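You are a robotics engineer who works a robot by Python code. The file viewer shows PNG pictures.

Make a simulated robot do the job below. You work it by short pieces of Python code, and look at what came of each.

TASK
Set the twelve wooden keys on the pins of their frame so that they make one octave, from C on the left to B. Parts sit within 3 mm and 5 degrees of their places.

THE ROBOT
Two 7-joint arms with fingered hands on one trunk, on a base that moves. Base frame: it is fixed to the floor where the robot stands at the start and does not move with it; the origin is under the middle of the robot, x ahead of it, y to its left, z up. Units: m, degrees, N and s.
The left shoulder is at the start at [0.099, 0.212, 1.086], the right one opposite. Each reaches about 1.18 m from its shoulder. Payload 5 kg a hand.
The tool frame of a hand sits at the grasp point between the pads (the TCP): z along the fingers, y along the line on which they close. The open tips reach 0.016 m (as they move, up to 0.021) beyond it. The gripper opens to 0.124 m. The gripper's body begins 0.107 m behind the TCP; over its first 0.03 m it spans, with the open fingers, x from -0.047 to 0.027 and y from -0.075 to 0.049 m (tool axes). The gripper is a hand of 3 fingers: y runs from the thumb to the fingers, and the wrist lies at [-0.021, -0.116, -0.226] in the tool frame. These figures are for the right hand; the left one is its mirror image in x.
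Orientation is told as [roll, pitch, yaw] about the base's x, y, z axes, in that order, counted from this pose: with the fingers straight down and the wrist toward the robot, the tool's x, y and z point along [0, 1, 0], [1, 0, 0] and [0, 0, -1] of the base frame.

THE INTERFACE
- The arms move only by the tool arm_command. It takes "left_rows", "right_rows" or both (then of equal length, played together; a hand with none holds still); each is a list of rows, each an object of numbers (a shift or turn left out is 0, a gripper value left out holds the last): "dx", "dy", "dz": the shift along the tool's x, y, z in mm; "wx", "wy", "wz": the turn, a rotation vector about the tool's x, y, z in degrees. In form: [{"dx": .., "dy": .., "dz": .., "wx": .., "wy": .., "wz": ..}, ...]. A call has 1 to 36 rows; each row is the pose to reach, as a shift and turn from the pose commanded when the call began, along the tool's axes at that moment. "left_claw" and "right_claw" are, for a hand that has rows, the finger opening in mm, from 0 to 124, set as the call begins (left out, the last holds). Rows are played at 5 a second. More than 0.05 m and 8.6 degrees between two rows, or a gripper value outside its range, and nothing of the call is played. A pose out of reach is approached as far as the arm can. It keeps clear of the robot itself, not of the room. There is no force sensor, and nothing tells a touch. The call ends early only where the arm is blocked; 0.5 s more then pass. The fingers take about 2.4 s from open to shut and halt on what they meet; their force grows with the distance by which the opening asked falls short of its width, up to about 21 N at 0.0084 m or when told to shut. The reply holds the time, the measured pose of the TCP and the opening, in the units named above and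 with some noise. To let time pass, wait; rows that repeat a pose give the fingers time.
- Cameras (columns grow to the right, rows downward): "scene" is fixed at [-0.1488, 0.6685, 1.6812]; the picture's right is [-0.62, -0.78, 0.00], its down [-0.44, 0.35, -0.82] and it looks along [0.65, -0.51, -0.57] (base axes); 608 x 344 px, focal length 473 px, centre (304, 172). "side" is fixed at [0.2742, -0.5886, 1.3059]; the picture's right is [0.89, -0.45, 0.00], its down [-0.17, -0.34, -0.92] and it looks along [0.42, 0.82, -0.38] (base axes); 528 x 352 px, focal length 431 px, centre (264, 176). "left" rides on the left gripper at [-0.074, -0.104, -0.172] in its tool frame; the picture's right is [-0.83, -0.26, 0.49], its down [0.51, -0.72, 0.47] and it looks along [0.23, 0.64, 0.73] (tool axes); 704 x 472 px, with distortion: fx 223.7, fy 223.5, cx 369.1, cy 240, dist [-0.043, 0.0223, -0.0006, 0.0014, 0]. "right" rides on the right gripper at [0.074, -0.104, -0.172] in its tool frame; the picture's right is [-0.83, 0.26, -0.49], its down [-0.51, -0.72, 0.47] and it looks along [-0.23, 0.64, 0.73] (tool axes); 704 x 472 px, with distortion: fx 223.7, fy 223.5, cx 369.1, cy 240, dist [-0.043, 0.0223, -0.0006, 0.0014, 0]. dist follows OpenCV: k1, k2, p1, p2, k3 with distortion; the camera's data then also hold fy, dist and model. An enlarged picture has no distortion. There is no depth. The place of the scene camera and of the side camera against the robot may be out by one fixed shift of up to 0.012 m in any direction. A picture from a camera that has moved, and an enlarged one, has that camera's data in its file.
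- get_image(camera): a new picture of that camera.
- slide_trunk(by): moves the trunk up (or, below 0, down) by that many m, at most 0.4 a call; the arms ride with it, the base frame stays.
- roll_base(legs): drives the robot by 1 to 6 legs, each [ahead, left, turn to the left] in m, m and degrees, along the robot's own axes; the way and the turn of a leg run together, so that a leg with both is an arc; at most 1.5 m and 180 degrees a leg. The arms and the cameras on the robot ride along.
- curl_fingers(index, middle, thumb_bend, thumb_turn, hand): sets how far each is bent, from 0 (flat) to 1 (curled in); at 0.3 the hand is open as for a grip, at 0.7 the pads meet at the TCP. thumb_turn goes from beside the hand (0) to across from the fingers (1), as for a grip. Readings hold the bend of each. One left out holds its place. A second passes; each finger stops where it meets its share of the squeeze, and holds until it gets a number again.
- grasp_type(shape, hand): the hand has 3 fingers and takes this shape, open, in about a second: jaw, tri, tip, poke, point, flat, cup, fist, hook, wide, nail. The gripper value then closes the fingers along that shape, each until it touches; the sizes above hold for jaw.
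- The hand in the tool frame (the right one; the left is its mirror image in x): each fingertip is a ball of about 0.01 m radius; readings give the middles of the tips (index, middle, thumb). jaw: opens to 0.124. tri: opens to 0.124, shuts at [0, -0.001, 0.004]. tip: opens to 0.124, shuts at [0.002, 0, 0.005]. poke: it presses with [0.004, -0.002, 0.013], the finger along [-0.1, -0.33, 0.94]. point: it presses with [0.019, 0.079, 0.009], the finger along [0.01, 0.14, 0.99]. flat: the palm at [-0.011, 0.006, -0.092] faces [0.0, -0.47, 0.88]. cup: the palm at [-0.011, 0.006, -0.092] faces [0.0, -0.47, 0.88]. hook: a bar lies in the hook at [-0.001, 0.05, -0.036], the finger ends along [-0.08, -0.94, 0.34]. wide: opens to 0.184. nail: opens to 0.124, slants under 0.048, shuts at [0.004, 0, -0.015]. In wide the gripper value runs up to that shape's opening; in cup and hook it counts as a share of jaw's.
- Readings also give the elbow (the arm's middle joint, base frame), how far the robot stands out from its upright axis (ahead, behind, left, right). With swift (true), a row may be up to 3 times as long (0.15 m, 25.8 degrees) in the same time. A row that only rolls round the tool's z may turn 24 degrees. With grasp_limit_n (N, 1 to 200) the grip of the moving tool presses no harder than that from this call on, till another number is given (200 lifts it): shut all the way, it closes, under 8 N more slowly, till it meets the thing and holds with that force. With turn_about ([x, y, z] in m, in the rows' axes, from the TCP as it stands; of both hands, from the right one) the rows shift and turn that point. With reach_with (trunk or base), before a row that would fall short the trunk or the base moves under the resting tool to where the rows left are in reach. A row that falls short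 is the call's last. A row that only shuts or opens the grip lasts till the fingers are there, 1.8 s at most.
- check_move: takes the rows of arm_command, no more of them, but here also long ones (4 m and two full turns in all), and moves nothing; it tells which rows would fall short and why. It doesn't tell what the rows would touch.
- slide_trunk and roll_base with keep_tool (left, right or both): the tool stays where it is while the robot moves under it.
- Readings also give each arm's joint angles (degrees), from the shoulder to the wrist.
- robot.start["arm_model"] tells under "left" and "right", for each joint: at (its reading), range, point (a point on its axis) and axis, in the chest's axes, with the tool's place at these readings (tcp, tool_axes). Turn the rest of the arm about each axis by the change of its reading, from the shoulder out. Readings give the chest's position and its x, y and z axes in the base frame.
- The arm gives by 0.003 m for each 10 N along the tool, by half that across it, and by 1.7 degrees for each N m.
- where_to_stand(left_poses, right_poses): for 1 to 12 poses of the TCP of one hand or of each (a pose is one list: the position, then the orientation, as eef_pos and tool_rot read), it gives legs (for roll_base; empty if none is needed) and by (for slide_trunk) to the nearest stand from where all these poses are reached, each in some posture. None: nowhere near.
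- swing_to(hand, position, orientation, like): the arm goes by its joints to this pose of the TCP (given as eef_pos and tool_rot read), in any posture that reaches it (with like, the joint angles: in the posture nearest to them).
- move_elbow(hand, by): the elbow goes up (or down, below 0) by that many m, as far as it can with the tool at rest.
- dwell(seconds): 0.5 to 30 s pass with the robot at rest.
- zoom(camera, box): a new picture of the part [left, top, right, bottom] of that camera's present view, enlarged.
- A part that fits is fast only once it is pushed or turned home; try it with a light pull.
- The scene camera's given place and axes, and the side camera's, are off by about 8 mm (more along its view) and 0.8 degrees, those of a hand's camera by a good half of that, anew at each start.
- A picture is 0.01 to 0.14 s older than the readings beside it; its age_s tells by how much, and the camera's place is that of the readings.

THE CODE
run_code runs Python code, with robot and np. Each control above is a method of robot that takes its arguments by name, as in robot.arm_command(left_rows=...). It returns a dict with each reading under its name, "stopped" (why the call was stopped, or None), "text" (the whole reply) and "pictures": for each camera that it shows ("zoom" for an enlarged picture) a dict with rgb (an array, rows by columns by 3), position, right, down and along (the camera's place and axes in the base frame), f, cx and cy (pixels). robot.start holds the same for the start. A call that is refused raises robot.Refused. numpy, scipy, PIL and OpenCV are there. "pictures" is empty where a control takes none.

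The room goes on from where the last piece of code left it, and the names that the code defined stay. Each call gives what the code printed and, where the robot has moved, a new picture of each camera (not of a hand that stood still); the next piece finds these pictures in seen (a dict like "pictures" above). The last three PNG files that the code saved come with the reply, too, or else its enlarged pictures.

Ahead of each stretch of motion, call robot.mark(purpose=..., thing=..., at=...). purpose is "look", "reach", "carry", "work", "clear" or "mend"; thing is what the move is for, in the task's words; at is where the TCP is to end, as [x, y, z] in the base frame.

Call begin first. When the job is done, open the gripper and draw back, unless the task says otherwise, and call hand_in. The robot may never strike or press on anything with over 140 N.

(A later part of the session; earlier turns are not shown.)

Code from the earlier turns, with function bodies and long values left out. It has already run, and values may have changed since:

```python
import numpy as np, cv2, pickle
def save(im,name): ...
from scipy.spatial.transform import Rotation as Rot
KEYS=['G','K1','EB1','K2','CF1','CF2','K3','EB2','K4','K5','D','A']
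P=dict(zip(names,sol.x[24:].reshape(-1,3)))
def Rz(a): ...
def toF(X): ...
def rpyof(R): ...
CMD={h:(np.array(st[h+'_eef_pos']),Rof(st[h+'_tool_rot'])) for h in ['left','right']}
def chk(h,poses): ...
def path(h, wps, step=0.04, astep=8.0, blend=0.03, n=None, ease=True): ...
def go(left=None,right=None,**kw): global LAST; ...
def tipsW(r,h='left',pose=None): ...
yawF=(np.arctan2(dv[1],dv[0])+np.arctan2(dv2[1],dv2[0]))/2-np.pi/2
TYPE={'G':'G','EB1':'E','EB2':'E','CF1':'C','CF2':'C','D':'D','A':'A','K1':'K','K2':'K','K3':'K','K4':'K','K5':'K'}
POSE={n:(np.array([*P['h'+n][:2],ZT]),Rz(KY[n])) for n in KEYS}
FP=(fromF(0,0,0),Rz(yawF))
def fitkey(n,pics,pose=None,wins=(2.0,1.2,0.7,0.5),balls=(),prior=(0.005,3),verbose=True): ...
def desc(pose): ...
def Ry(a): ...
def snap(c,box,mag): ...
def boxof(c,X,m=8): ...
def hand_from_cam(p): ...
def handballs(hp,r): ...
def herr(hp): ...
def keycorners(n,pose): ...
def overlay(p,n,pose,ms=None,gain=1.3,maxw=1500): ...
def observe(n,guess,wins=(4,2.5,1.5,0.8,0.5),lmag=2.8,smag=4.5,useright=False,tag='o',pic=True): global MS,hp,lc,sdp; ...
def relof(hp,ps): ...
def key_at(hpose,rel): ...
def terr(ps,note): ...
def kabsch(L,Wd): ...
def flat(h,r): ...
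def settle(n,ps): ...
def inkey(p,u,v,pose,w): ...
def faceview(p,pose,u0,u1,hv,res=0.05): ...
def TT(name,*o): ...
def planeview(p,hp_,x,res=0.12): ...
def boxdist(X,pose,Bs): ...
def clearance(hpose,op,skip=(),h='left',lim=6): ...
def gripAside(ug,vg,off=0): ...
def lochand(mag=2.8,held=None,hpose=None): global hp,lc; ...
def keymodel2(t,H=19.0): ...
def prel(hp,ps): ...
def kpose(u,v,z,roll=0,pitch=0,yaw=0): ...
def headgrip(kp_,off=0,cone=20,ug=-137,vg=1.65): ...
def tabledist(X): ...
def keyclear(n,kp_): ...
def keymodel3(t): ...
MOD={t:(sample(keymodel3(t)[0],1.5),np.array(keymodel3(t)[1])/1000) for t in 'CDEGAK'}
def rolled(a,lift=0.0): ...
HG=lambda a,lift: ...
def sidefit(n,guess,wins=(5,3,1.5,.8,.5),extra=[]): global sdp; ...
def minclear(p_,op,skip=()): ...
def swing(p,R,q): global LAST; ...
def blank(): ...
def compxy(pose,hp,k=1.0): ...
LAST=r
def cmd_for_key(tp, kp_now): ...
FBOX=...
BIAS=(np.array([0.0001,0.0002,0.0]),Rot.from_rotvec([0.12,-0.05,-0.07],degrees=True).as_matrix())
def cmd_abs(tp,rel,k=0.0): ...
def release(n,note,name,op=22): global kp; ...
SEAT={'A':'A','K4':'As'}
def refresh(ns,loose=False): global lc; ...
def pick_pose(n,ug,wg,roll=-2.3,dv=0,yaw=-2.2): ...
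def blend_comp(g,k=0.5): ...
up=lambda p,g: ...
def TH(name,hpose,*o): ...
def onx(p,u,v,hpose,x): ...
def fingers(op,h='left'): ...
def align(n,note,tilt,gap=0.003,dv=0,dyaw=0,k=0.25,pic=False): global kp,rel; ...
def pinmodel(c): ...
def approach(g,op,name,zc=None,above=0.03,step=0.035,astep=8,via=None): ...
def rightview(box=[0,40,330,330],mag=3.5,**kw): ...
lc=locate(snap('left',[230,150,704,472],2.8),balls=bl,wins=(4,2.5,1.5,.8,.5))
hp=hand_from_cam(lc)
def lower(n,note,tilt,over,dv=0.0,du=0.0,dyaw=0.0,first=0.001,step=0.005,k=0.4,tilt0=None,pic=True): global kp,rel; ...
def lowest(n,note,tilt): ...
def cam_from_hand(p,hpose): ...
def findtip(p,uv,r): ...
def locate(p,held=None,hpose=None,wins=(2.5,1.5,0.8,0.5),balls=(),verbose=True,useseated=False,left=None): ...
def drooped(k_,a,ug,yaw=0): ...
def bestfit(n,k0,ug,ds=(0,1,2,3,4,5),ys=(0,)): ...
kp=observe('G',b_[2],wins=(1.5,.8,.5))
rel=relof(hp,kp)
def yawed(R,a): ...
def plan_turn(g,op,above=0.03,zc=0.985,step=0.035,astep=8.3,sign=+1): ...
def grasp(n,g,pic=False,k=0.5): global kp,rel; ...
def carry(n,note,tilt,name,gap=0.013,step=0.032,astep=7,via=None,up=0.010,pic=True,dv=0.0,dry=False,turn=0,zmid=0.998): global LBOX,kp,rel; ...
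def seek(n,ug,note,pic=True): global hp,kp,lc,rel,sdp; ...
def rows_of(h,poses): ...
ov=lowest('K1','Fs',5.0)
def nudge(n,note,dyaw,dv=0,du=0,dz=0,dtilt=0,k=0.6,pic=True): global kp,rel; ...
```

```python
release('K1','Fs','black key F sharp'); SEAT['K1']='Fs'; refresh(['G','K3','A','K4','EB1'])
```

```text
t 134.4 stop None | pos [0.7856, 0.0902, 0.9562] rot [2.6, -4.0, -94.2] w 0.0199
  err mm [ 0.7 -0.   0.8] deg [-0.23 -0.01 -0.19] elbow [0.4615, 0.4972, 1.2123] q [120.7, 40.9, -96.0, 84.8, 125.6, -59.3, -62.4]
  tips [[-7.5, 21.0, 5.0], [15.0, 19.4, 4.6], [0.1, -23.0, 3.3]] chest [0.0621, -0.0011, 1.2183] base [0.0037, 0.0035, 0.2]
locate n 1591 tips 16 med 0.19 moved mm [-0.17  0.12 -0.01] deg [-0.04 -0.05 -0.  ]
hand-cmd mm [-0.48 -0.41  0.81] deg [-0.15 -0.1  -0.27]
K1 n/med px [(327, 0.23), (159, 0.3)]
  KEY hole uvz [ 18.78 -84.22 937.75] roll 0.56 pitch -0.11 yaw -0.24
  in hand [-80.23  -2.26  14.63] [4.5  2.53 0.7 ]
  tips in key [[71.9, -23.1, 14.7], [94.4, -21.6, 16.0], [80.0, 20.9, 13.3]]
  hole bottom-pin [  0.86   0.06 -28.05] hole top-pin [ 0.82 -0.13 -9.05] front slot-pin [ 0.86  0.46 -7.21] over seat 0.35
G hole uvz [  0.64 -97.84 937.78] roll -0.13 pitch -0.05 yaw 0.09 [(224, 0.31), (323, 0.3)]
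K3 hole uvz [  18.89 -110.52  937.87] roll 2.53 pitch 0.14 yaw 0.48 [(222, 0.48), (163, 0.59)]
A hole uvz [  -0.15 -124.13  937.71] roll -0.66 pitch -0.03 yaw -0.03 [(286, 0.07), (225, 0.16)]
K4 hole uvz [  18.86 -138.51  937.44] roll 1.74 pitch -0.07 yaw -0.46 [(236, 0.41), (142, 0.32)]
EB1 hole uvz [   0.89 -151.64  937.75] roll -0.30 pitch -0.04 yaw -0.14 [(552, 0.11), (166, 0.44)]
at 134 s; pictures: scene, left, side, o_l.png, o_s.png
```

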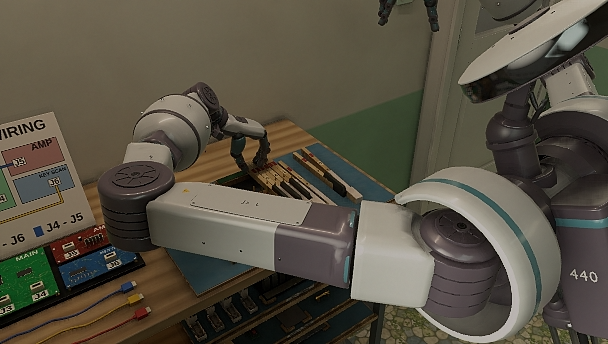

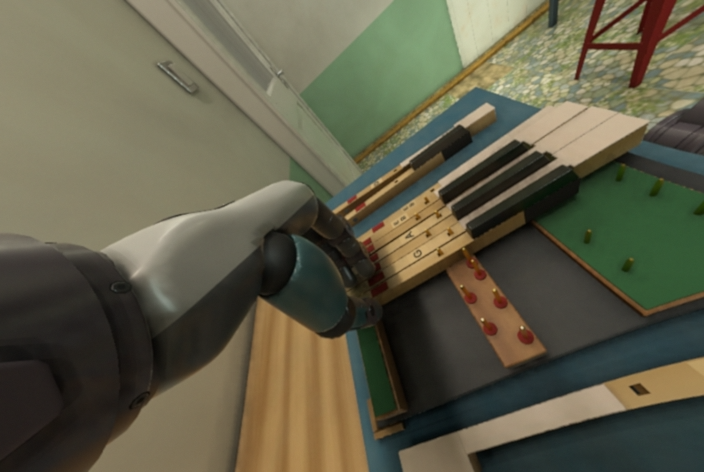

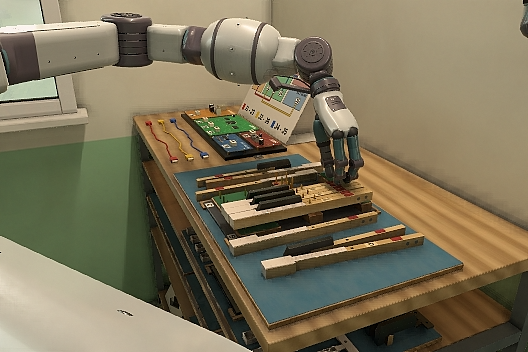

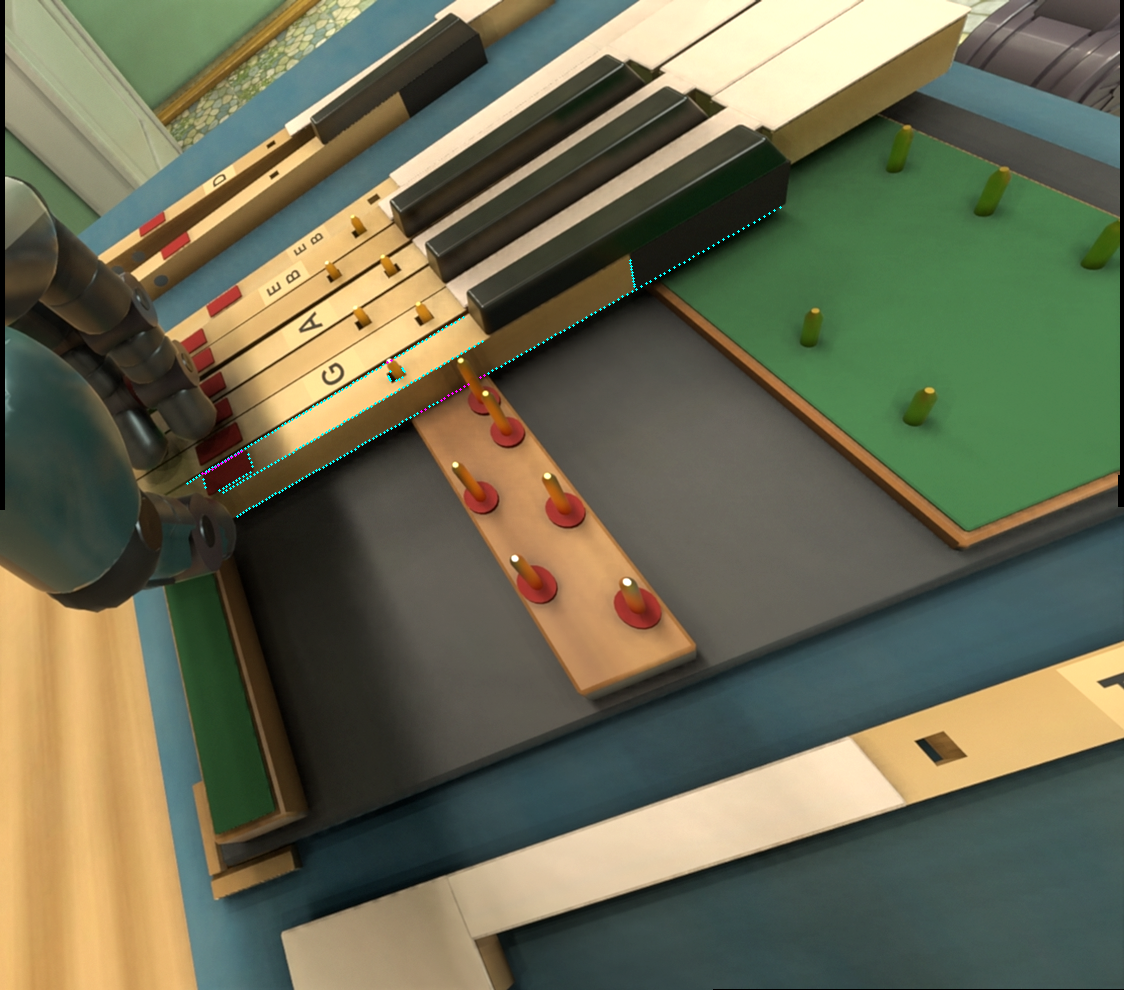

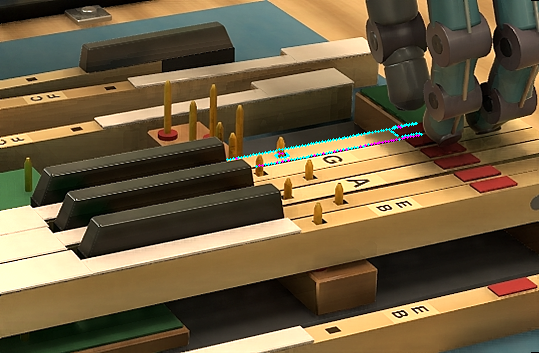

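```python
print((FBOX*1000).round(1).tolist(), toF(FP[0]))
for ug in (20,30,43,52,60,80,100,118):
    print('CF2',ug,[clearance(pick_pose('CF2',ug,-5.4,dv=dv),op,skip=['CF2'],lim=5) for op,dv in ((20,0),(20,-2))])
for ug in (100,110,118,124):
    print('D',ug,[clearance(pick_pose('D',ug,-5.4,dv=dv),op,skip=['D'],lim=5) for op,dv in ((20,0),(20,-3))])
for ug in (-55,-70,-85,-100):
    print('K2',ug,[clearance(pick_pose('K2',ug,wg,dv=-2),20,skip=['K2'],lim=5) for wg in (4,7,9)])
C_,rad_,k_=fingers(20)
for j in range(3): print(j,np.c_[C_[k_==j]*1000,rad_[k_==j]*1000].round(1).tolist())
```

```text
[[[-5.5, -163.0, 896.0], [23.0, 11.5, 916.0]], [[114.8, -163.0, 896.0], [139.0, 11.5, 916.0]], [[-147.0, -163.0, 896.0], [-66.5, 11.5, 906.0]], [[-165.0, -166.5, 891.0], [143.0, 15.3, 899.0]], [[116.0, -161.7, 916.0], [138.0, 10.4, 918.4]], [[-146.0, -161.7, 906.0], [-68.0, 10.4, 908.4]], [[-172.0, 15.3, 891.0], [-133.0, 21.5, 898.0]], [[111.0, 15.3, 891.0], [150.0, 21.5, 898.0]], [[-172.0, -172.7, 891.0], [-133.0, -166.5, 898.0]], [[111.0, -172.7, 891.0], [150.0, -166.5, 898.0]], [[143.0, -172.7, 891.0], [150.0, -135.0, 898.0]], [[143.0, -15.0, 891.0], [150.0, 21.5, 898.0]]] [0. 0. 0.]
CF2 20 [{'CF1': [4.4, -2.4, 48.4], 'frame': [36.7, 37.9, -1.4], 'mat': [0.9, 0.5, 0.3]}, {'CF1': [2.6, -3.6, 46.4], 'frame': [38.6, 39.8, 0.3], 'mat': [0.9, 0.5, 0.3]}]
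CF2 30 [{'CF1': [4.9, -2.0, 49.0], 'frame': [36.7, 37.9, -1.4], 'mat': [0.9, 0.5, 0.3]}, {'CF1': [3.1, -3.3, 47.0], 'frame': [38.7, 39.9, 0.3], 'mat': [0.9, 0.5, 0.3]}]
CF2 43 [{'CF1': [5.5, -1.4, 49.7], 'frame': [36.7, 37.9, -2.3], 'mat': [0.9, 0.5, 0.3]}, {'CF1': [3.7, -2.9, 47.7], 'frame': [38.7, 39.9, -0.8], 'mat': [0.9, 0.5, 0.3]}]
CF2 52 [{'CF1': [5.9, -1.0, 50.2], 'frame': [36.7, 37.9, -2.3], 'mat': [0.9, 0.5, 0.3]}, {'CF1': [4.2, -2.5, 48.2], 'frame': [38.7, 39.9, -0.8], 'mat': [0.9, 0.5, 0.3]}]
CF2 60 [{'CF1': [6.3, -0.7, 50.6], 'frame': [36.7, 37.9, -2.3], 'mat': [0.9, 0.5, 0.3]}, {'CF1': [4.5, -2.2, 48.6], 'frame': [38.7, 39.9, -0.8], 'mat': [0.9, 0.5, 0.3]}]
CF2 80 [{'CF1': [7.1, 0.2, 51.7], 'frame': [36.8, 32.5, -2.2], 'mat': [0.9, 0.5, 0.3]}, {'CF1': [5.5, -1.4, 49.7], 'frame': [38.8, 34.5, -0.8], 'mat': [0.9, 0.5, 0.3]}]
CF2 100 [{'CF1': [8.0, 2.4, 52.8], 'frame': [32.2, 32.0, -4.0], 'mat': [0.9, 0.5, 0.3], 'pins': [55.8, 57.5, 0.6]}, {'CF1': [6.4, 1.0, 50.8], 'frame': [34.1, 34.0, -3.3], 'mat': [0.9, 0.5, 0.3], 'pins': [57.8, 59.4, 2.3]}]
CF2 118 [{'frame': [30.9, 32.1, -4.2], 'mat': [0.9, 0.5, 0.3]}, {'frame': [32.9, 34.1, -3.4], 'mat': [0.9, 0.5, 0.3]}]
D 100 [{'K5': [37.7, 40.8, -4.8], 'mat': [0.9, 0.5, 0.3]}, {'K5': [40.7, 43.8, -3.1], 'mat': [0.9, 0.5, 0.3]}]
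D 110 [{'K5': [38.5, 41.6, -4.4], 'mat': [0.9, 0.5, 0.3]}, {'K5': [41.5, 44.6, -2.4], 'mat': [0.9, 0.5, 0.3]}]
D 118 [{'K5': [39.2, 42.3, -4.1], 'mat': [0.9, 0.5, 0.3]}, {'K5': [42.2, 45.3, -1.9], 'mat': [0.9, 0.5, 0.3]}]
D 124 [{'K5': [39.7, 43.0, -3.8], 'mat': [0.9, 0.5, 0.3]}, {'K5': [42.7, 45.9, -1.5], 'mat': [0.9, 0.5, 0.3]}]
K2 -55 [{'CF1': [37.7, 37.2, -2.1]}, {'CF1': [38.0, 37.5, -0.9]}, {'CF1': [38.2, 37.9, 0.2]}]
K2 -70 [{'CF1': [38.9, 38.2, -1.5]}, {'CF1': [39.1, 38.4, 0.1]}, {'CF1': [39.4, 38.7, 1.1]}]
K2 -85 [{'CF1': [40.0, 39.3, -0.7]}, {'CF1': [40.3, 39.6, 0.6]}, {'CF1': [40.5, 39.8, 2.1]}]
K2 -100 [{'CF1': [41.2, 40.5, 0.1]}, {'CF1': [41.4, 40.7, 1.4]}, {'CF1': [41.6, 41.0, 2.9]}]
0 [[-8.6, 18.8, 5.1, 10.0], [-8.6, 21.4, 1.4, 10.0], [-8.6, 24.0, -2.4, 9.5], [-8.6, 26.7, -6.1, 9.5], [-8.6, 29.3, -9.9, 9.5], [-12.6, 28.5, 8.2, 1.2], [-12.6, 25.6, 12.3, 1.2], [-12.6, 22.4, 16.8, 1.2], [-8.6, 28.5, 8.2, 1.2], [-8.6, 25.6, 12.3, 1.2], [-8.6, 22.4, 16.8, 1.2], [-4.6, 28.5, 8.2, 1.2], [-4.6, 25.6, 12.3, 1.2], [-4.6, 22.4, 16.8, 1.2], [-8.6, 31.8, -17.2, 9.5], [-8.6, 34.2, -24.6, 9.5], [-8.6, 36.7, -31.9, 9.5], [-8.6, 39.2, -39.3, 11.0], [-12.6, 29.3, -9.9, 9.3], [-4.6, 29.3, -9.9, 9.3]]
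1 [[15.5, 19.0, 4.8, 10.0], [15.5, 22.6, 2.2, 10.0], [15.5, 26.3, -0.3, 9.5], [15.5, 29.9, -2.9, 9.5], [15.5, 33.6, -5.4, 10.6], [11.5, 27.0, 11.0, 1.2], [11.5, 22.9, 13.9, 1.2], [11.5, 18.4, 17.0, 1.2], [15.5, 27.0, 11.0, 1.2], [15.5, 22.9, 13.9, 1.2], [15.5, 18.4, 17.0, 1.2], [19.5, 27.0, 11.0, 1.2], [19.5, 22.9, 13.9, 1.2], [19.5, 18.4, 17.0, 1.2], [15.5, 37.5, -13.2, 9.5], [15.5, 41.4, -21.1, 9.5], [15.5, 45.3, -28.9, 9.5], [15.5, 49.3, -36.7, 11.0], [11.5, 33.6, -5.4, 10.2], [19.5, 33.6, -5.4, 10.2]]
2 [[-1.2, -20.3, 3.9, 10.6], [-1.2, -23.9, -1.5, 10.6], [-1.2, -27.6, -6.9, 10.1], [-1.2, -31.2, -12.3, 10.1], [-1.2, -34.8, -17.7, 10.1], [-5.2, -30.0, 6.8, 1.2], [-5.2, -27.2, 11.0, 1.2], [-5.2, -24.1, 15.5, 1.2], [-1.2, -30.0, 6.8, 1.2], [-1.2, -27.2, 11.0, 1.2], [-1.2, -24.1, 15.5, 1.2], [2.8, -30.0, 6.8, 1.2], [2.8, -27.2, 11.0, 1.2], [2.8, -24.1, 15.5, 1.2], [-1.2, -37.5, -25.2, 9.5], [-1.2, -40.2, -32.7, 9.5], [-1.2, -42.9, -40.3, 9.5], [-1.2, -45.6, -47.8, 11.0], [-5.2, -34.8, -17.7, 9.9], [2.8, -34.8, -17.7, 9.9]]
at 134 s; pictures: none, as the robot has not moved
```

```python
for t in ('G','K'):
    m=MOD[t][0]; key=[k for k in m if isinstance(m[k],np.ndarray) and m[k].ndim==2][0]
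    X=m[key][m['tag']=='red']; print(t,key,(X.min(0)*1000).round(1),(X.max(0)*1000).round(1))
for op in (17,18,20):
    for wg in (8,9.5):
        print(op,wg,[clearance(pick_pose('K2',-92,wg,dv=dv),op,lim=5) for dv in (0,-1.5)])
G_=pick_pose('K2',-92,9.0,dv=-1); print(G_[0],rpyof(G_[1]))
pl=plan_turn(G_,19,above=0.022); print(len(pl),[minclear(p_,19) for p_ in pl])
print(chk('left',pl+[G_])['text']); blank()
```

```text
G X [79.8 -4.5  0.2] [96.2  4.5  1.3]
K X [61.8 -4.5  0.2] [78.2  4.5  1.3]
17 8 [{'K2': [3.5, 4.6, 1.7], 'CF1': [37.4, 36.7, 1.5]}, {'K2': [5.0, 6.1, 0.2], 'CF1': [38.9, 38.2, 2.3]}]
17 9.5 [{'K2': [3.5, 4.6, 1.7], 'CF1': [37.7, 37.0, 2.4]}, {'K2': [5.0, 6.1, 0.2], 'CF1': [39.1, 38.5, 3.5]}]
18 8 [{'K2': [4.0, 5.1, 2.2], 'CF1': [37.9, 37.2, 1.2]}, {'K2': [5.5, 6.6, 0.7], 'CF1': [39.4, 38.7, 2.0]}]
18 9.5 [{'K2': [4.0, 5.1, 2.2], 'CF1': [38.2, 37.5, 2.0]}, {'K2': [5.5, 6.6, 0.7], 'CF1': [39.6, 39.0, 3.2]}]
20 8 [{'K2': [5.0, 6.1, 3.2], 'CF1': [38.9, 38.2, 0.3]}, {'K2': [6.5, 7.6, 1.7], 'CF1': [40.4, 39.7, 1.6]}]
20 9.5 [{'K2': [5.0, 6.1, 3.2], 'CF1': [39.1, 38.5, 1.2]}, {'K2': [6.5, 7.6, 1.7], 'CF1': [40.6, 39.9, 2.4]}]
[0.7618 0.2962 0.9233] [ 0.     -2.3    85.6173]
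24 [('K3', 8.4), ('K3', 22.8), ('K3', 30.3), ('G', 30.9), ('K1', 31.4), ('K1', 32.6), ('K1', 37.1), ('K1', 44.6), ('pins', 49.2), ('pins', 48.7), ('pins', 49.7), ('pins', 51.5), ('pins', 53.5), ('CF2', 56.1), ('CF2', 53.9), ('K2', 49.8), ('K2', 43.0), ('K2', 38.2), ('K2', 35.4), ('K2', 33.3), ('K2', 31.9), ('K2', 31.3), ('K2', 17.8), ('K2', 10.5)]
every row is in reach
left fingertips at the last pose, as now bent (base frame): [[0.771, 0.316, 0.919], [0.748, 0.317, 0.919], [0.76, 0.273, 0.919]]
at 134 s; pictures: scene, side, x.png
```

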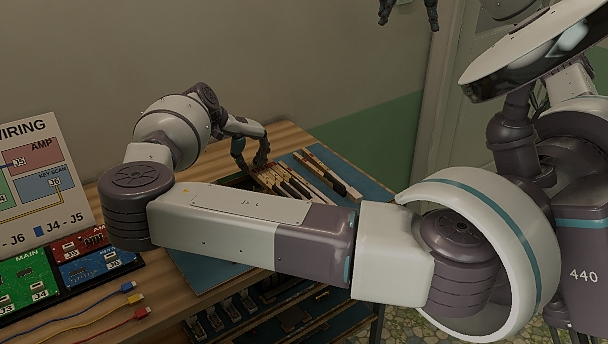

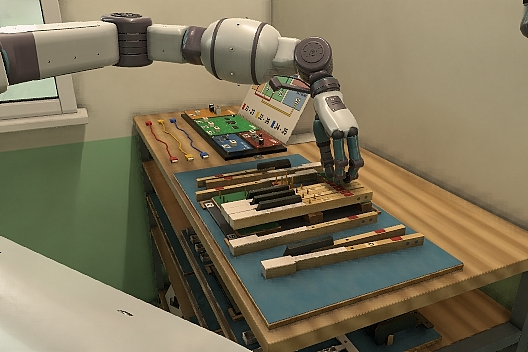

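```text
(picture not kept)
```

```python
def boxes(n):
    u0=0.0618 if TYPE[n]=='K' else 0.0798
    return np.concatenate([MOD[TYPE[n]][1],[[[u0,-.0045,0],[u0+.0164,.0045,.0013]]]])
def clearance(hpose,op,skip=(),h='left',lim=6):
    C,rad,k=fingers(op,h); X=C@hpose[1].T+hpose[0]; res={}
    ds={n:boxdist(X,POSE[n],boxes(n)) for n in KEYS if n not in skip}
    ds['frame']=boxdist(X,FP,FBOX); ds['mat']=X[:,2]-0.8909
    ds['pins']=np.min([np.linalg.norm(np.c_[X[:,:2]-P[n][:2],np.maximum(X[:,2]-P[n][2],0)],axis=1)-0.0018 for n in P if n[0] in 'bf'],0)
    for n,d in ds.items():
        v=[round(float((d-rad)[k==j].min()*1000),1) for j in range(3)]
        if min(v)<lim: res[n]=v
    return res
robot.mark(purpose='reach',thing='black key lying against the F key',at=G_[0].round(4).tolist())
go(left=pl,left_claw=18); LBOX=[240,120,704,472]; lochand(); save(lc['rgb'],'l.png')
print('tips in K2',((tipsW(LAST,pose=hp)-POSE['K2'][0])@POSE['K2'][1]*1000).round(1))
```

```text
t 139.7 stop None | pos [0.7615, 0.2962, 0.9443] rot [-0.1, -2.3, 85.6] w 0.0178
  err mm [-0.3  0.  -1. ] deg [-0.01 -0.1  -0.02] elbow [0.4551, 0.4975, 1.2863] q [133.9, 40.5, -115.0, 98.7, 73.9, -104.1, 140.7]
  tips [[-7.9, 18.4, 5.0], [14.6, 18.5, 5.0], [0.5, -19.7, 3.7]] chest [0.0612, 0.0004, 1.2163] base [0.0037, 0.0035, 0.2]
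locate n 1060 tips 0 med 0.17 moved mm [-0.48  1.07  0.27] deg [ 0.07 -0.08 -0.05]
hand-cmd mm [-0.23  1.46  0.17] deg [ 0.19 -0.13 -0.12]
tips in K2 [[-100.4  -22.    31.4]
 [ -77.9  -23.1   31.4]
 [ -90.5   15.7   31.1]]
at 140 s; pictures: scene, left, side, l.png
```

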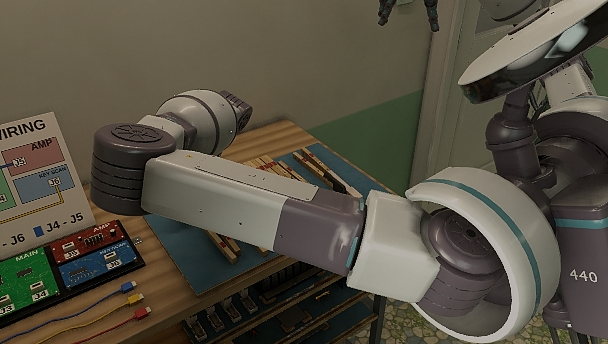

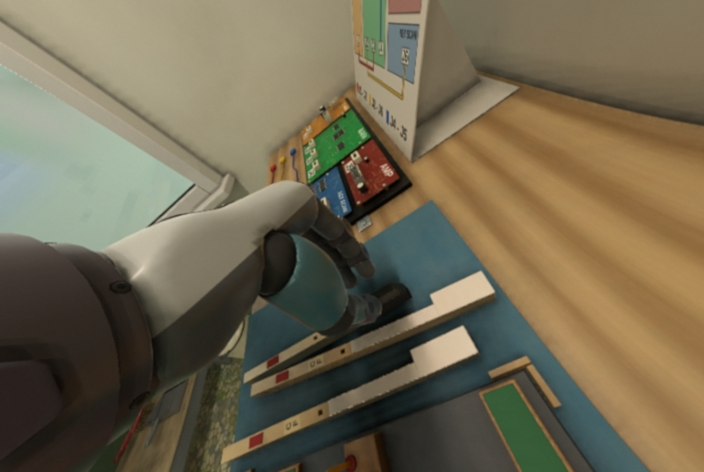

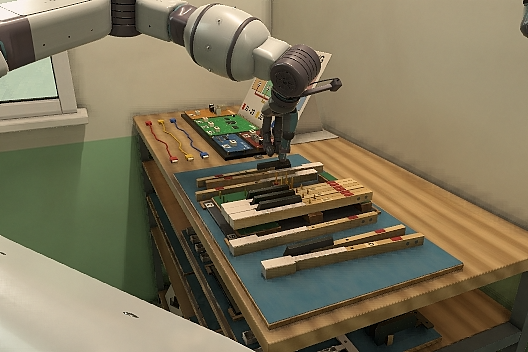

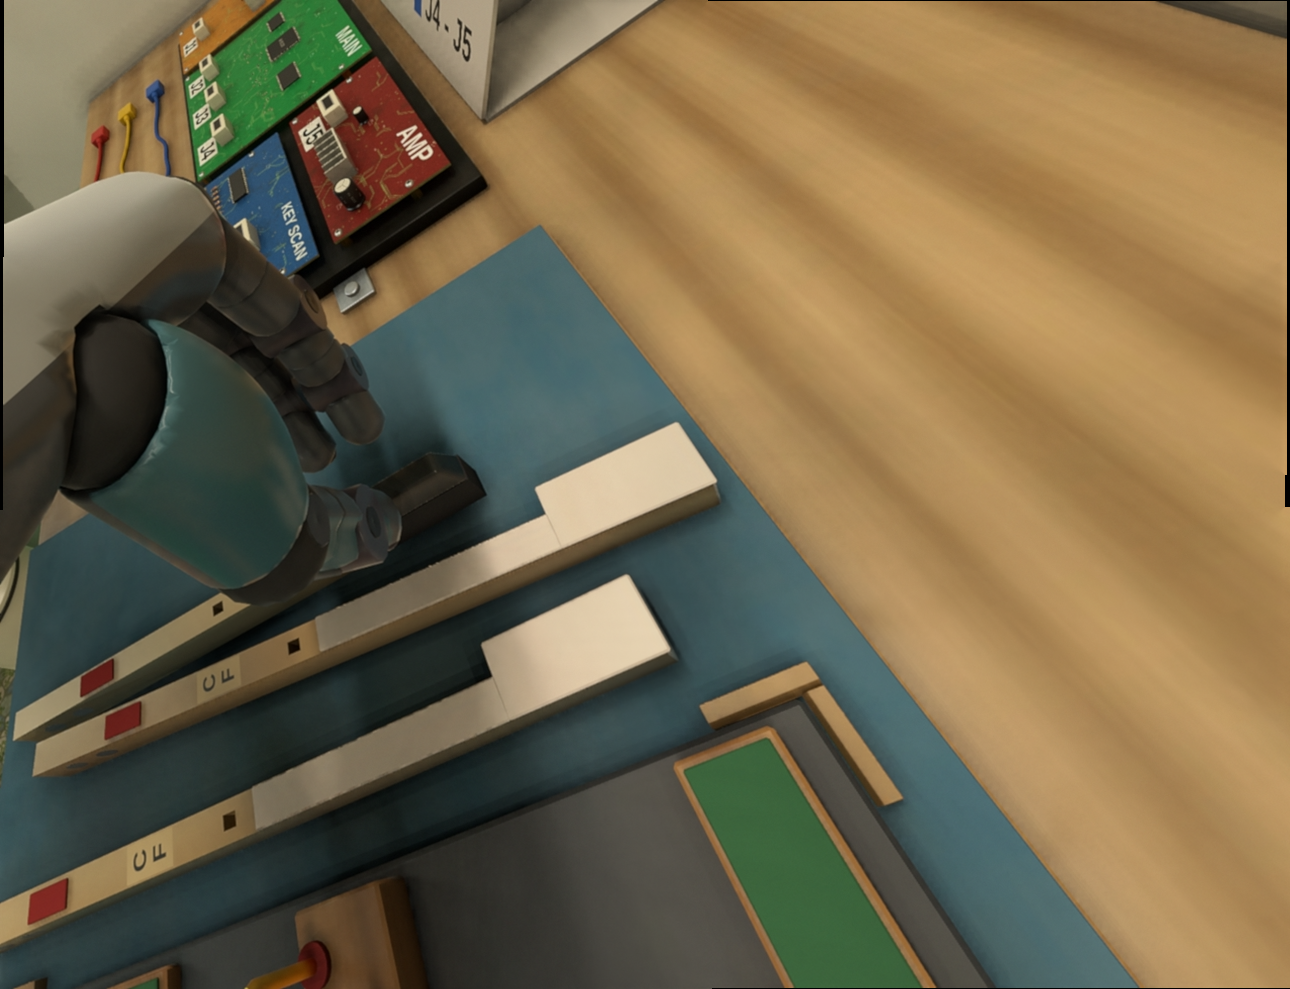

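```python
gc=blend_comp(G_,0.9); go(left=path('left',[gc],step=0.012)); go(left=[gc],left_claw=0)
kp=observe('K2',POSE['K2'],pic=True); rel=relof(hp,kp)
```

```text
t 140.6 stop None | pos [0.76, 0.2951, 0.9235] rot [0.2, -2.1, 85.6] w 0.0178
  err mm [-2.   0.3  0.3] deg [-0.    0.09 -0.13] elbow [0.4566, 0.4947, 1.2785] q [131.3, 40.2, -115.2, 97.9, 72.9, -102.6, 141.3]
  tips [[-7.9, 18.4, 5.0], [14.6, 18.5, 5.0], [0.5, -19.7, 3.7]] chest [0.0598, 0.0003, 1.222] base [0.0037, 0.0035, 0.2]
t 141.7 stop None | pos [0.7598, 0.2951, 0.9239] rot [0.1, -2.1, 85.6] w 0.0048
  err mm [-2.2  0.3  0.7] deg [-0.01 -0.01 -0.13] elbow [0.4566, 0.4968, 1.2784] q [131.4, 40.2, -115.2, 97.9, 72.9, -102.6, 141.3]
  tips [[-8.9, 10.9, 5.0], [14.4, 12.2, 4.6], [-0.1, -14.4, 4.1]] chest [0.0596, 0.0005, 1.222] base [0.0037, 0.0035, 0.2]
locate n 805 tips 0 med 0.14 moved mm [-0.76  2.2   0.4 ] deg [-0.11  0.1  -0.19]
hand-cmd mm [-0.38  1.97  0.24] deg [ 0.01  0.05 -0.26]
K2 n/med px [(20, 0.61), (173, 0.28)]
  KEY hole uvz [-25.4  126.76 902.21] roll 27.71 pitch 0.57 yaw 179.58
  in hand [88.87  5.32 21.66] [29.83  0.71  0.8 ]
  tips in key [[-98.0, 4.0, 15.5], [-74.8, 3.0, 16.9], [-88.9, 26.4, 3.9]]
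at 142 s; pictures: scene, left, side, o_l.png, o_s.png
```

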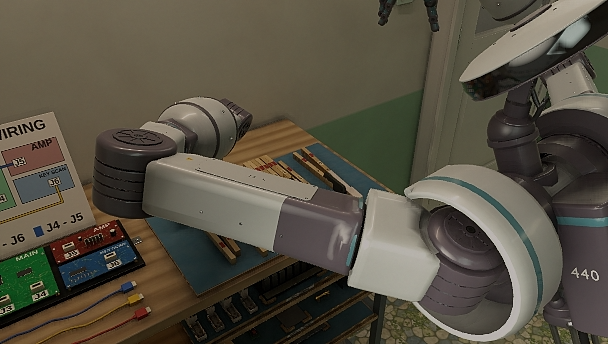

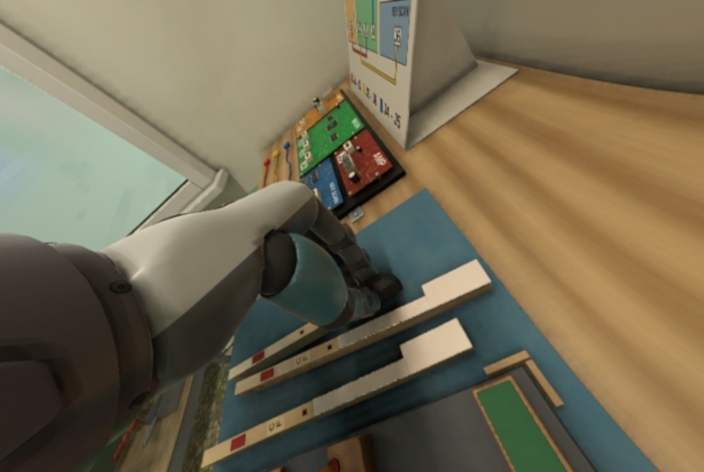

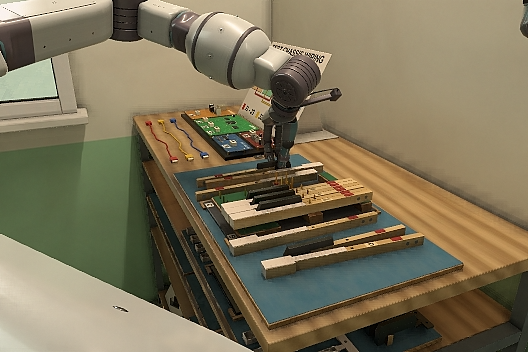

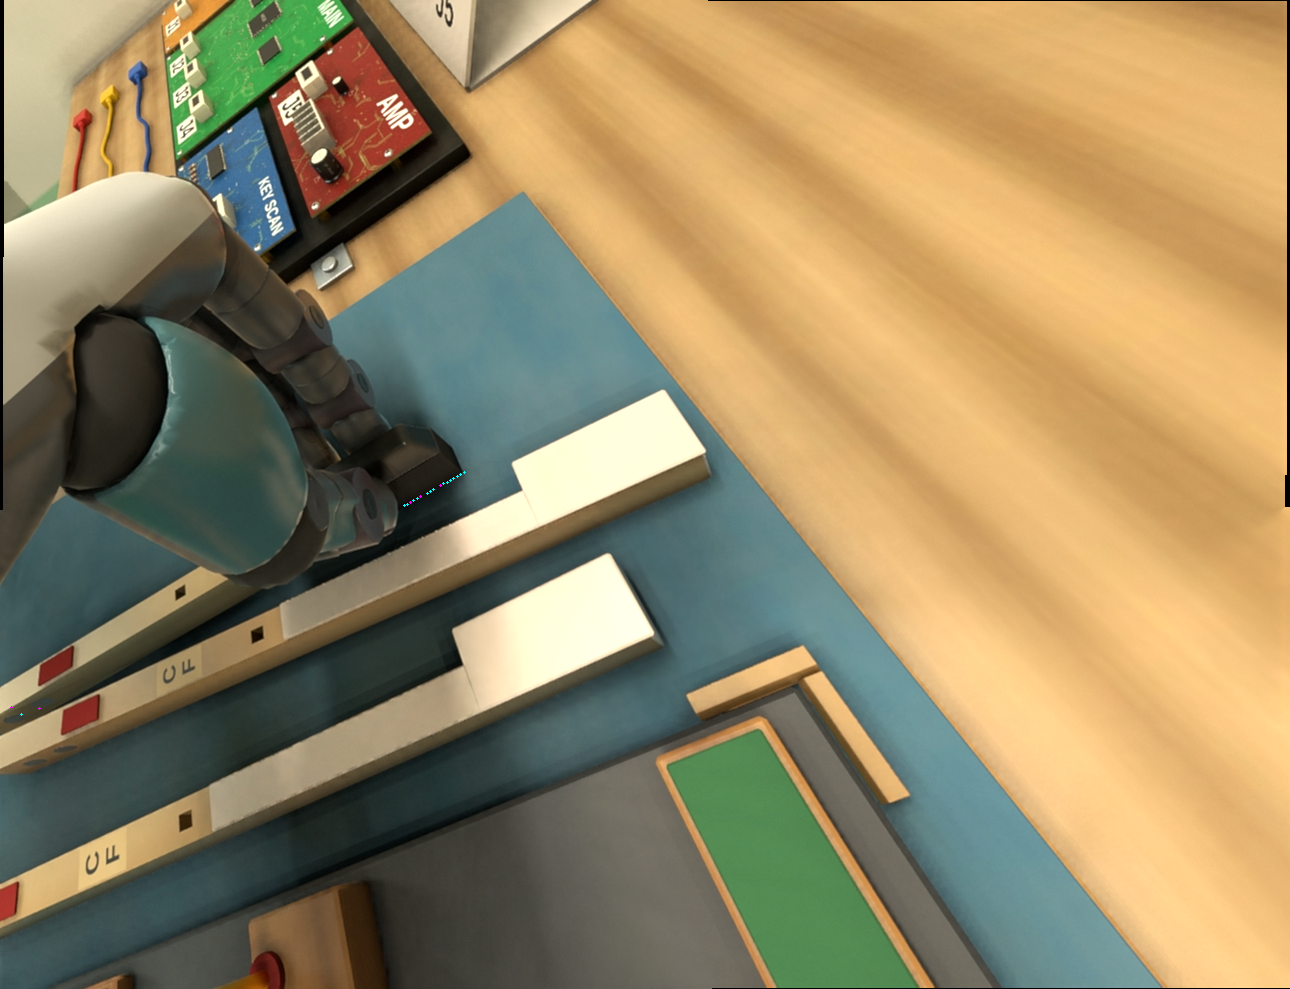

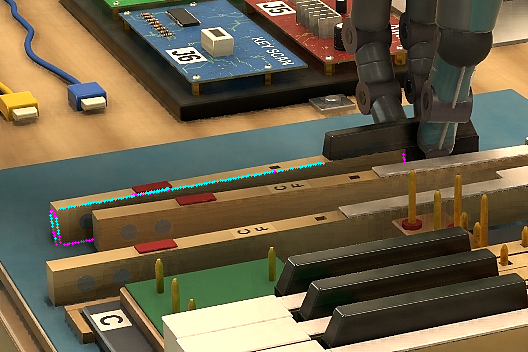

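```python
k0=POSE['K2']; rel=relof(hp,k0); c0=CMD['left']
e=(c0[0]+Rz(yawF)@[0,0.023,0],yawed(c0[1],-4.3))
robot.mark(purpose='work',thing='black key lying against the F key',at=e[0].round(4).tolist())
go(left=path('left',[e],step=0.008))
robot.mark(purpose='clear',thing='black key lying against the F key',at=(e[0]+[0,0,0.025]).round(4).tolist())
go(left=[e],left_claw=22)
guess=settle('K2',key_at((e[0]+hp[0]-c0[0],e[1]@c0[1].T@hp[1]),rel)); POSE['K2']=guess; print(desc(guess))
lc=locate(snap('left',[200,120,704,472],2.6),'K2',guess,balls=handballs(CMD['left'],LAST)); hp=hand_from_cam(lc); print(herr(hp))
bl=[(c,r*0.8) for c,r in handballs(hp,LAST)[:21]]
sdp=snap('side',boxof('side',keycorners('K2',guess),6),4.5)
ps,ms,es=fitkey('K2',[lc,sdp],pose=guess,wins=(4,2.5,1.5,.8,.5),balls=bl); print(desc(ps))
save(overlay(lc,'K2',ps,ms[0]),'o_l.png'); save(overlay(sdp,'K2',ps,ms[1]),'o_s.png')
```

```text
t 142.8 stop None | pos [0.7634, 0.3179, 0.9219] rot [0.2, -1.9, 81.6] w 0.0048
  err mm [ 0.1  0.1 -1.3] deg [-0.19  0.12  0.17] elbow [0.4408, 0.5146, 1.2778] q [131.8, 42.9, -115.7, 99.1, 69.9, -100.4, 136.5]
  tips [[-8.9, 10.9, 5.0], [16.4, 11.0, 4.2], [-0.1, -14.4, 4.1]] chest [0.0597, 0.0005, 1.222] base [0.0037, 0.0035, 0.2]
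t 144.3 stop None | pos [0.7634, 0.3177, 0.9219] rot [0.3, -2.0, 81.6] w 0.0226
  err mm [ 0.1 -0.1 -1.3] deg [-0.08  0.2   0.18] elbow [0.4455, 0.5104, 1.2779] q [131.8, 42.9, -115.7, 99.1, 69.9, -100.5, 136.6]
  tips [[-7.9, 21.6, 4.3], [16.3, 20.5, 5.0], [0.2, -22.4, 2.9]] chest [0.0597, 0.0005, 1.222] base [0.0037, 0.0035, 0.2]
hole uvz [-28.46 143.91 909.87] roll 0.00 pitch 0.00 yaw 176.85
locate n 735 tips 0 med 0.14 moved mm [0.42 1.42 0.2 ] deg [0.01 0.13 0.2 ]
hand-cmd mm [0.35 1.4  0.03] deg [0.13 0.08 0.13]
K2 n/med px [(293, 0.15), (410, 0.17)]
hole uvz [-27.08 147.48 909.78] roll -0.05 pitch -0.06 yaw 174.99
at 144 s; pictures: scene, left, side, o_l.png, o_s.png
```

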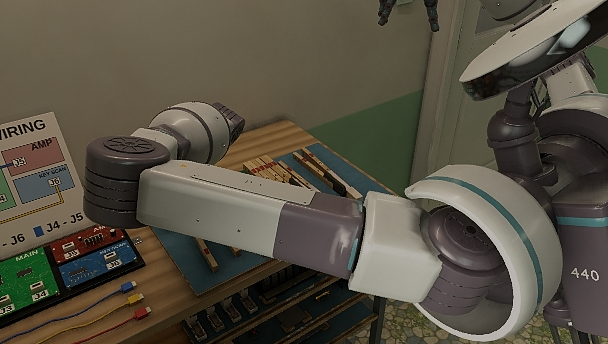

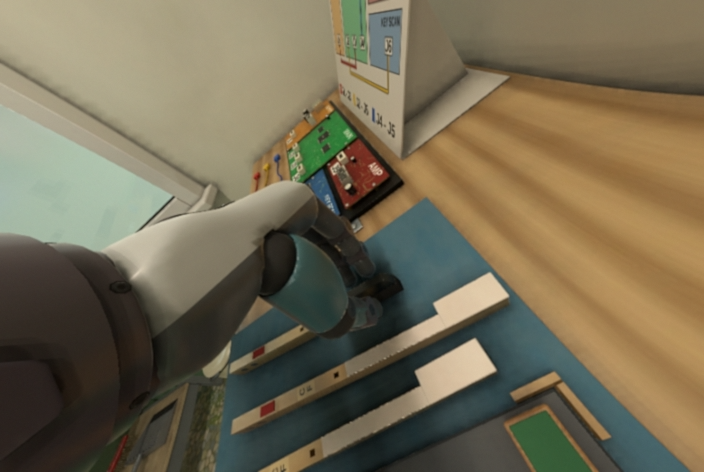

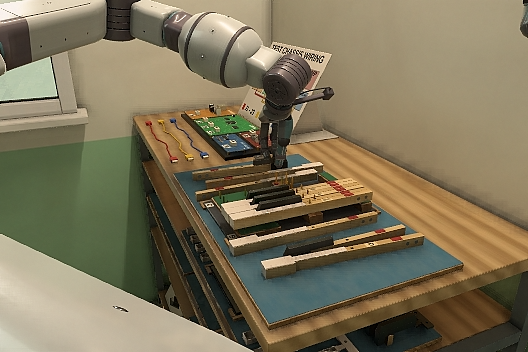

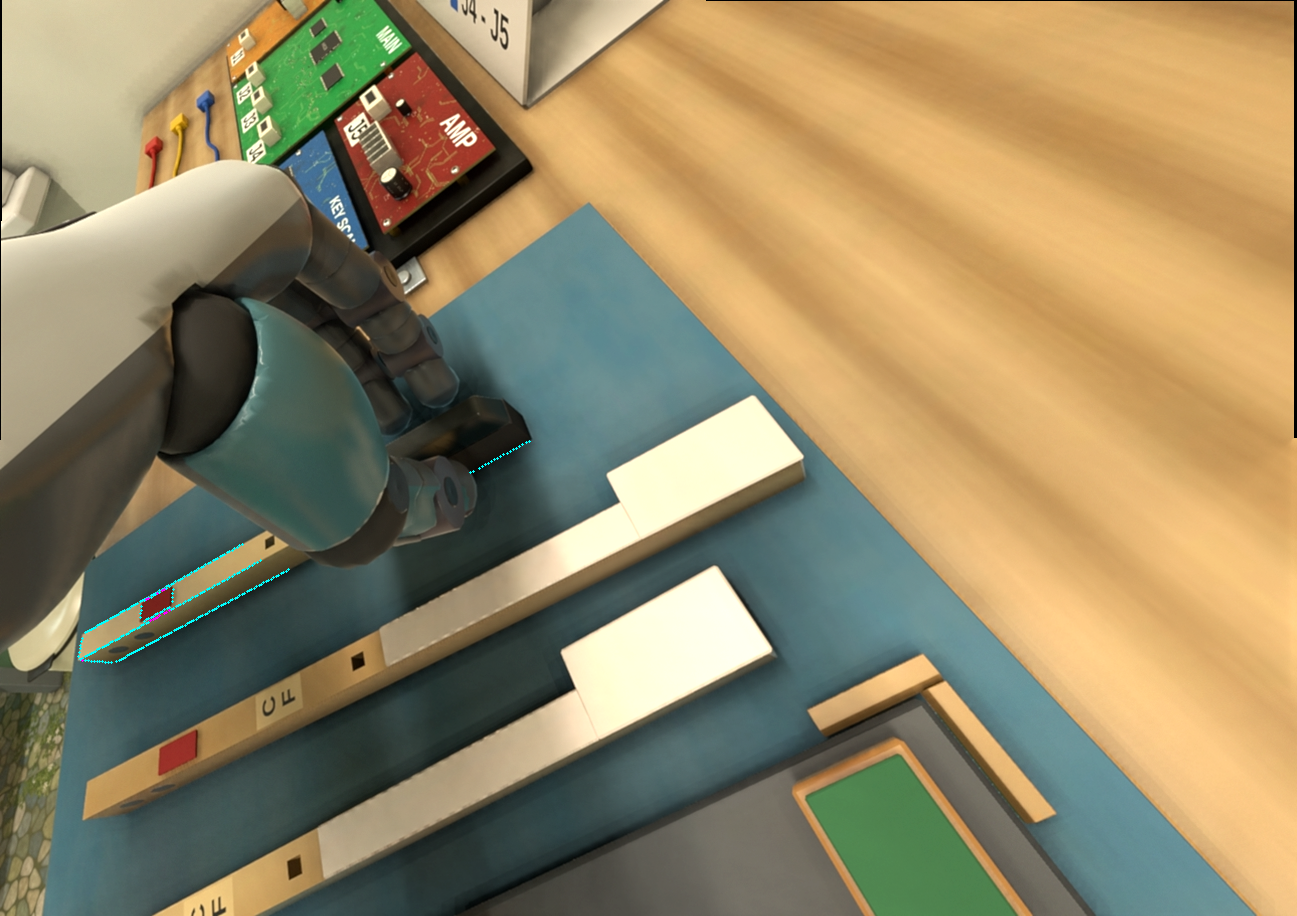

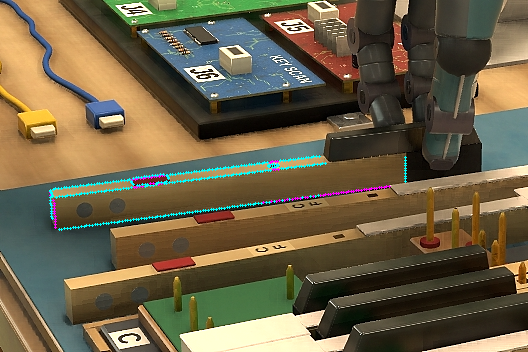

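```python
POSE['K2']=settle('K2',ps); BIAS_N=BIAS; BIAS_R=(np.array([-0.15,1.6,0.4])/1000,Rot.from_rotvec(np.radians([0.03,0.12,-0.1])).as_matrix())
G_=pick_pose('CF1',60,-5.6); print(clearance(G_,22,skip=['CF1']))
c0=CMD['left']; gb=(G_[0]-BIAS_R[0],BIAS_R[1].T@G_[1]); pre=(gb[0]+[0,0,0.028],gb[1])
pl=path('left',[(np.array([*c0[0][:2],0.957]),c0[1]),(np.array([*gb[0][:2],0.953]),gb[1]),pre],step=0.03,blend=0.02)
print(len(pl),[minclear(p_,22) for p_ in pl]); t=chk('left',pl+[gb])['text'].split('\n')[0]; print(t)
if 'every' in t and min(minclear(p_,22)[1] for p_ in pl)>2.5:
    robot.mark(purpose='reach',thing='key F',at=G_[0].round(4).tolist())
    go(left=pl); lochand(); refresh(['CF1','CF2','K2']); blank()
```

```text
{'CF2': [50.9, 53.3, 3.5], 'mat': [0.8, 0.4, 0.1]}
8 [('K2', 5.9), ('K2', 17.2), ('K2', 15.1), ('K2', 14.6), ('K2', 18.6), ('CF1', 28.6), ('CF1', 22.2), ('CF1', 15.8)]
every row is in reach
t 146.4 stop None | pos [0.6426, 0.2721, 0.9372] rot [0.1, -2.1, 81.5] w 0.0226
  err mm [-0.2 -0.9  0.9] deg [-0.15  0.25  0.18] elbow [0.4214, 0.5358, 1.2899] q [134.7, 46.3, -115.6, 118.7, 74.0, -107.0, 151.3]
  tips [[-8.7, 19.5, 4.8], [16.3, 20.5, 5.0], [0.2, -22.4, 2.9]] chest [0.0594, 0.0, 1.2203] base [0.0037, 0.0035, 0.2]
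locate n 1426 tips 6 med 0.12 moved mm [0.2  0.94 0.16] deg [-0.34  0.07 -0.05]
hand-cmd mm [0.23 1.33 0.16] deg [-0.11  0.08  0.13]
CF1 hole uvz [  5.67  84.89 910.02] roll -0.10 pitch 0.03 yaw 176.73 [(384, 0.14), (371, 0.09)]
CF2 hole uvz [-31.77  41.64 909.93] roll 0.02 pitch 0.05 yaw 179.85 [(449, 0.1), (586, 0.12)]
K2 hole uvz [-26.97 147.32 909.85] roll -0.22 pitch -0.05 yaw 175.05 [(302, 0.15), (161, 0.12)]
at 146 s; pictures: scene, left, side, x.png
```

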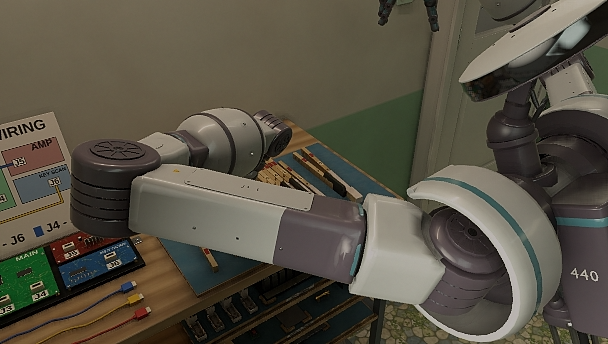

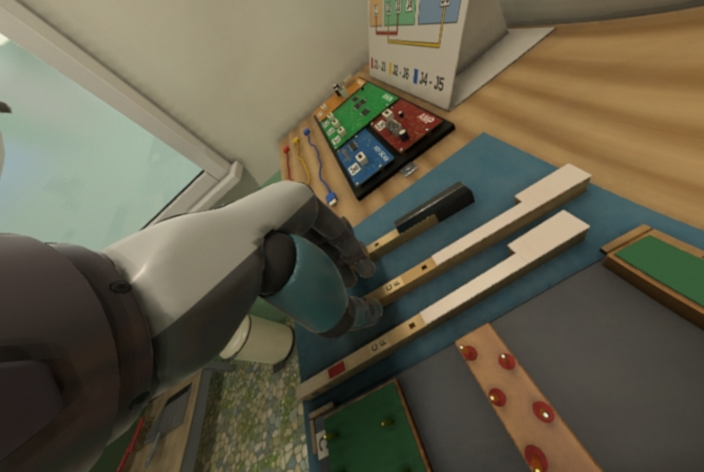

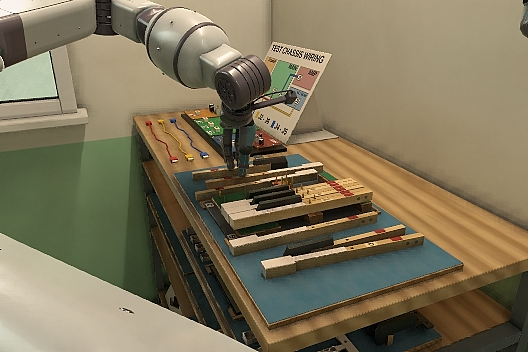

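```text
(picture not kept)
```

```python
BIAS=BIAS_R; G_=pick_pose('CF1',60,-5.5,dv=-0.4); print(clearance(G_,22,skip=['CF1']))
grasp('CF1',G_,pic=False,k=0.4); BIAS=BIAS_N
pl=carry('CF1','F',2.0,'key F',gap=0.013,up=0.018,dv=2.5,turn=-1,astep=7.6,zmid=1.001,dry=True); blank()
```

```text
{'CF2': [51.2, 53.6, 3.8], 'mat': [0.9, 0.5, 0.2]}
t 147.4 stop None | pos [0.6415, 0.2731, 0.9096] rot [-0.1, -2.5, 81.1] w 0.0228
  err mm [-1.2 -0.3  1.1] deg [ 0.15 -0.02 -0.11] elbow [0.4266, 0.534, 1.2737] q [132.2, 46.0, -116.4, 118.4, 71.4, -105.9, 152.1]
  tips [[-8.7, 19.5, 4.8], [16.3, 20.5, 5.0], [0.0, -20.3, 2.7]] chest [0.059, -0.0001, 1.2204] base [0.0037, 0.0035, 0.2]
t 148.7 stop None | pos [0.6426, 0.2737, 0.9096] rot [-0.3, -2.4, 81.2] w 0.0067
  err mm [-0.1  0.3  1.1] deg [ 0.03 -0.21 -0.02] elbow [0.4283, 0.5334, 1.2766] q [132.2, 46.0, -116.3, 118.5, 71.4, -105.8, 152.1]
  tips [[-9.3, 11.1, 4.4], [14.5, 10.4, 3.1], [-0.1, -17.0, 4.4]] chest [0.0591, -0.0004, 1.2203] base [0.0037, 0.0035, 0.2]
locate n 1020 tips 6 med 0.14 moved mm [-0.   -0.05  0.14] deg [ 0.02 -0.    0.02]
hand-cmd mm [0.31 0.66 0.8 ] deg [ 0.01 -0.17 -0.25]
CF1 n/med px [(347, 0.07), (339, 0.16)]
  KEY hole uvz [  5.64  82.76 910.1 ] roll -0.05 pitch 0.01 yaw 177.03
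  in hand [-59.71  -0.49  -0.51] [ 2.31 -0.37  2.72]
  tips in key [[49.8, -14.2, -4.7], [73.6, -14.6, -3.5], [60.3, 13.4, -5.9]]
27 [('mat', 10.0), ('CF2', 13.8), ('CF2', 42.0), ('frame', 42.8), ('pins', 43.4), ('pins', 34.5), ('pins', 29.6), ('pins', 29.2), ('pins', 32.8), ('pins', 35.0), ('pins', 35.1), ('pins', 34.2), ('K3', 30.8), ('K3', 28.8), ('K3', 28.5), ('K4', 28.0), ('K4', 27.5), ('K4', 26.9), ('K4', 26.3), ('K4', 25.5), ('K3', 25.1), ('K3', 24.2), ('K3', 23.7), ('K1', 24.1), ('K1', 23.7), ('K1', 15.4), ('K1', 6.7)]
drooped [('mat', -1.4), ('CF2', 7.7), ('CF2', 32.4), ('frame', 32.5), ('frame', 35.5), ('K1', 29.8), ('K1', 22.5), ('pins', 24.9), ('pins', 28.5), ('pins', 30.2), ('pins', 28.7), ('pins', 25.5), ('pins', 24.6), ('K4', 20.9), ('K4', 20.7), ('K4', 20.3), ('K4', 19.6), ('K4', 18.9), ('K4', 17.8), ('K4', 16.5), ('K4', 16.4), ('K4', 15.9), ('K3', 15.4), ('K1', 16.0), ('K1', 15.2), ('K1', 7.6), ('K1', 4.0)]
every row is in reach
at 149 s; pictures: scene, left, side, x.png
```

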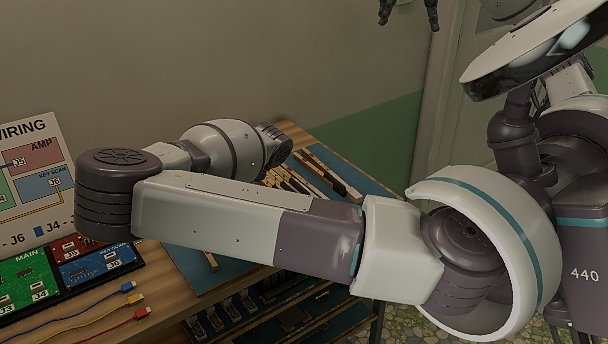

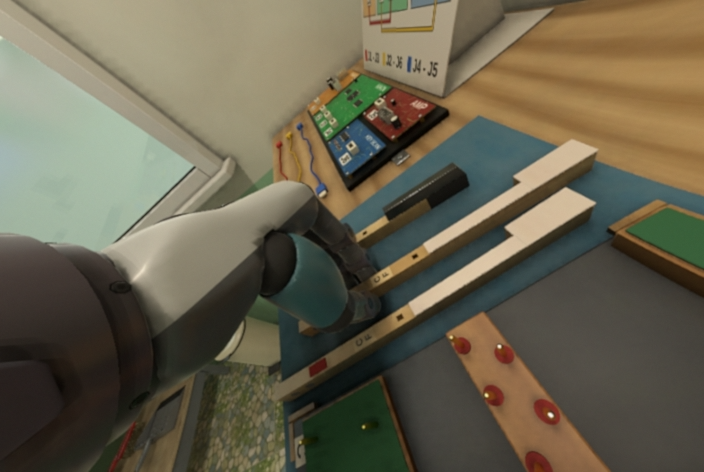

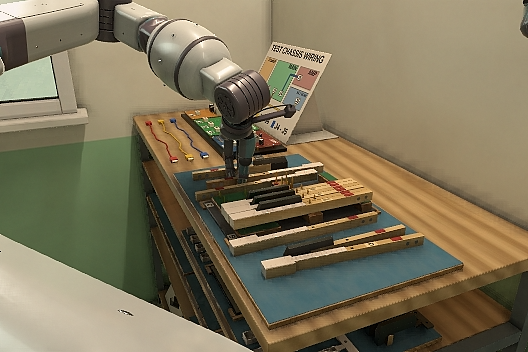

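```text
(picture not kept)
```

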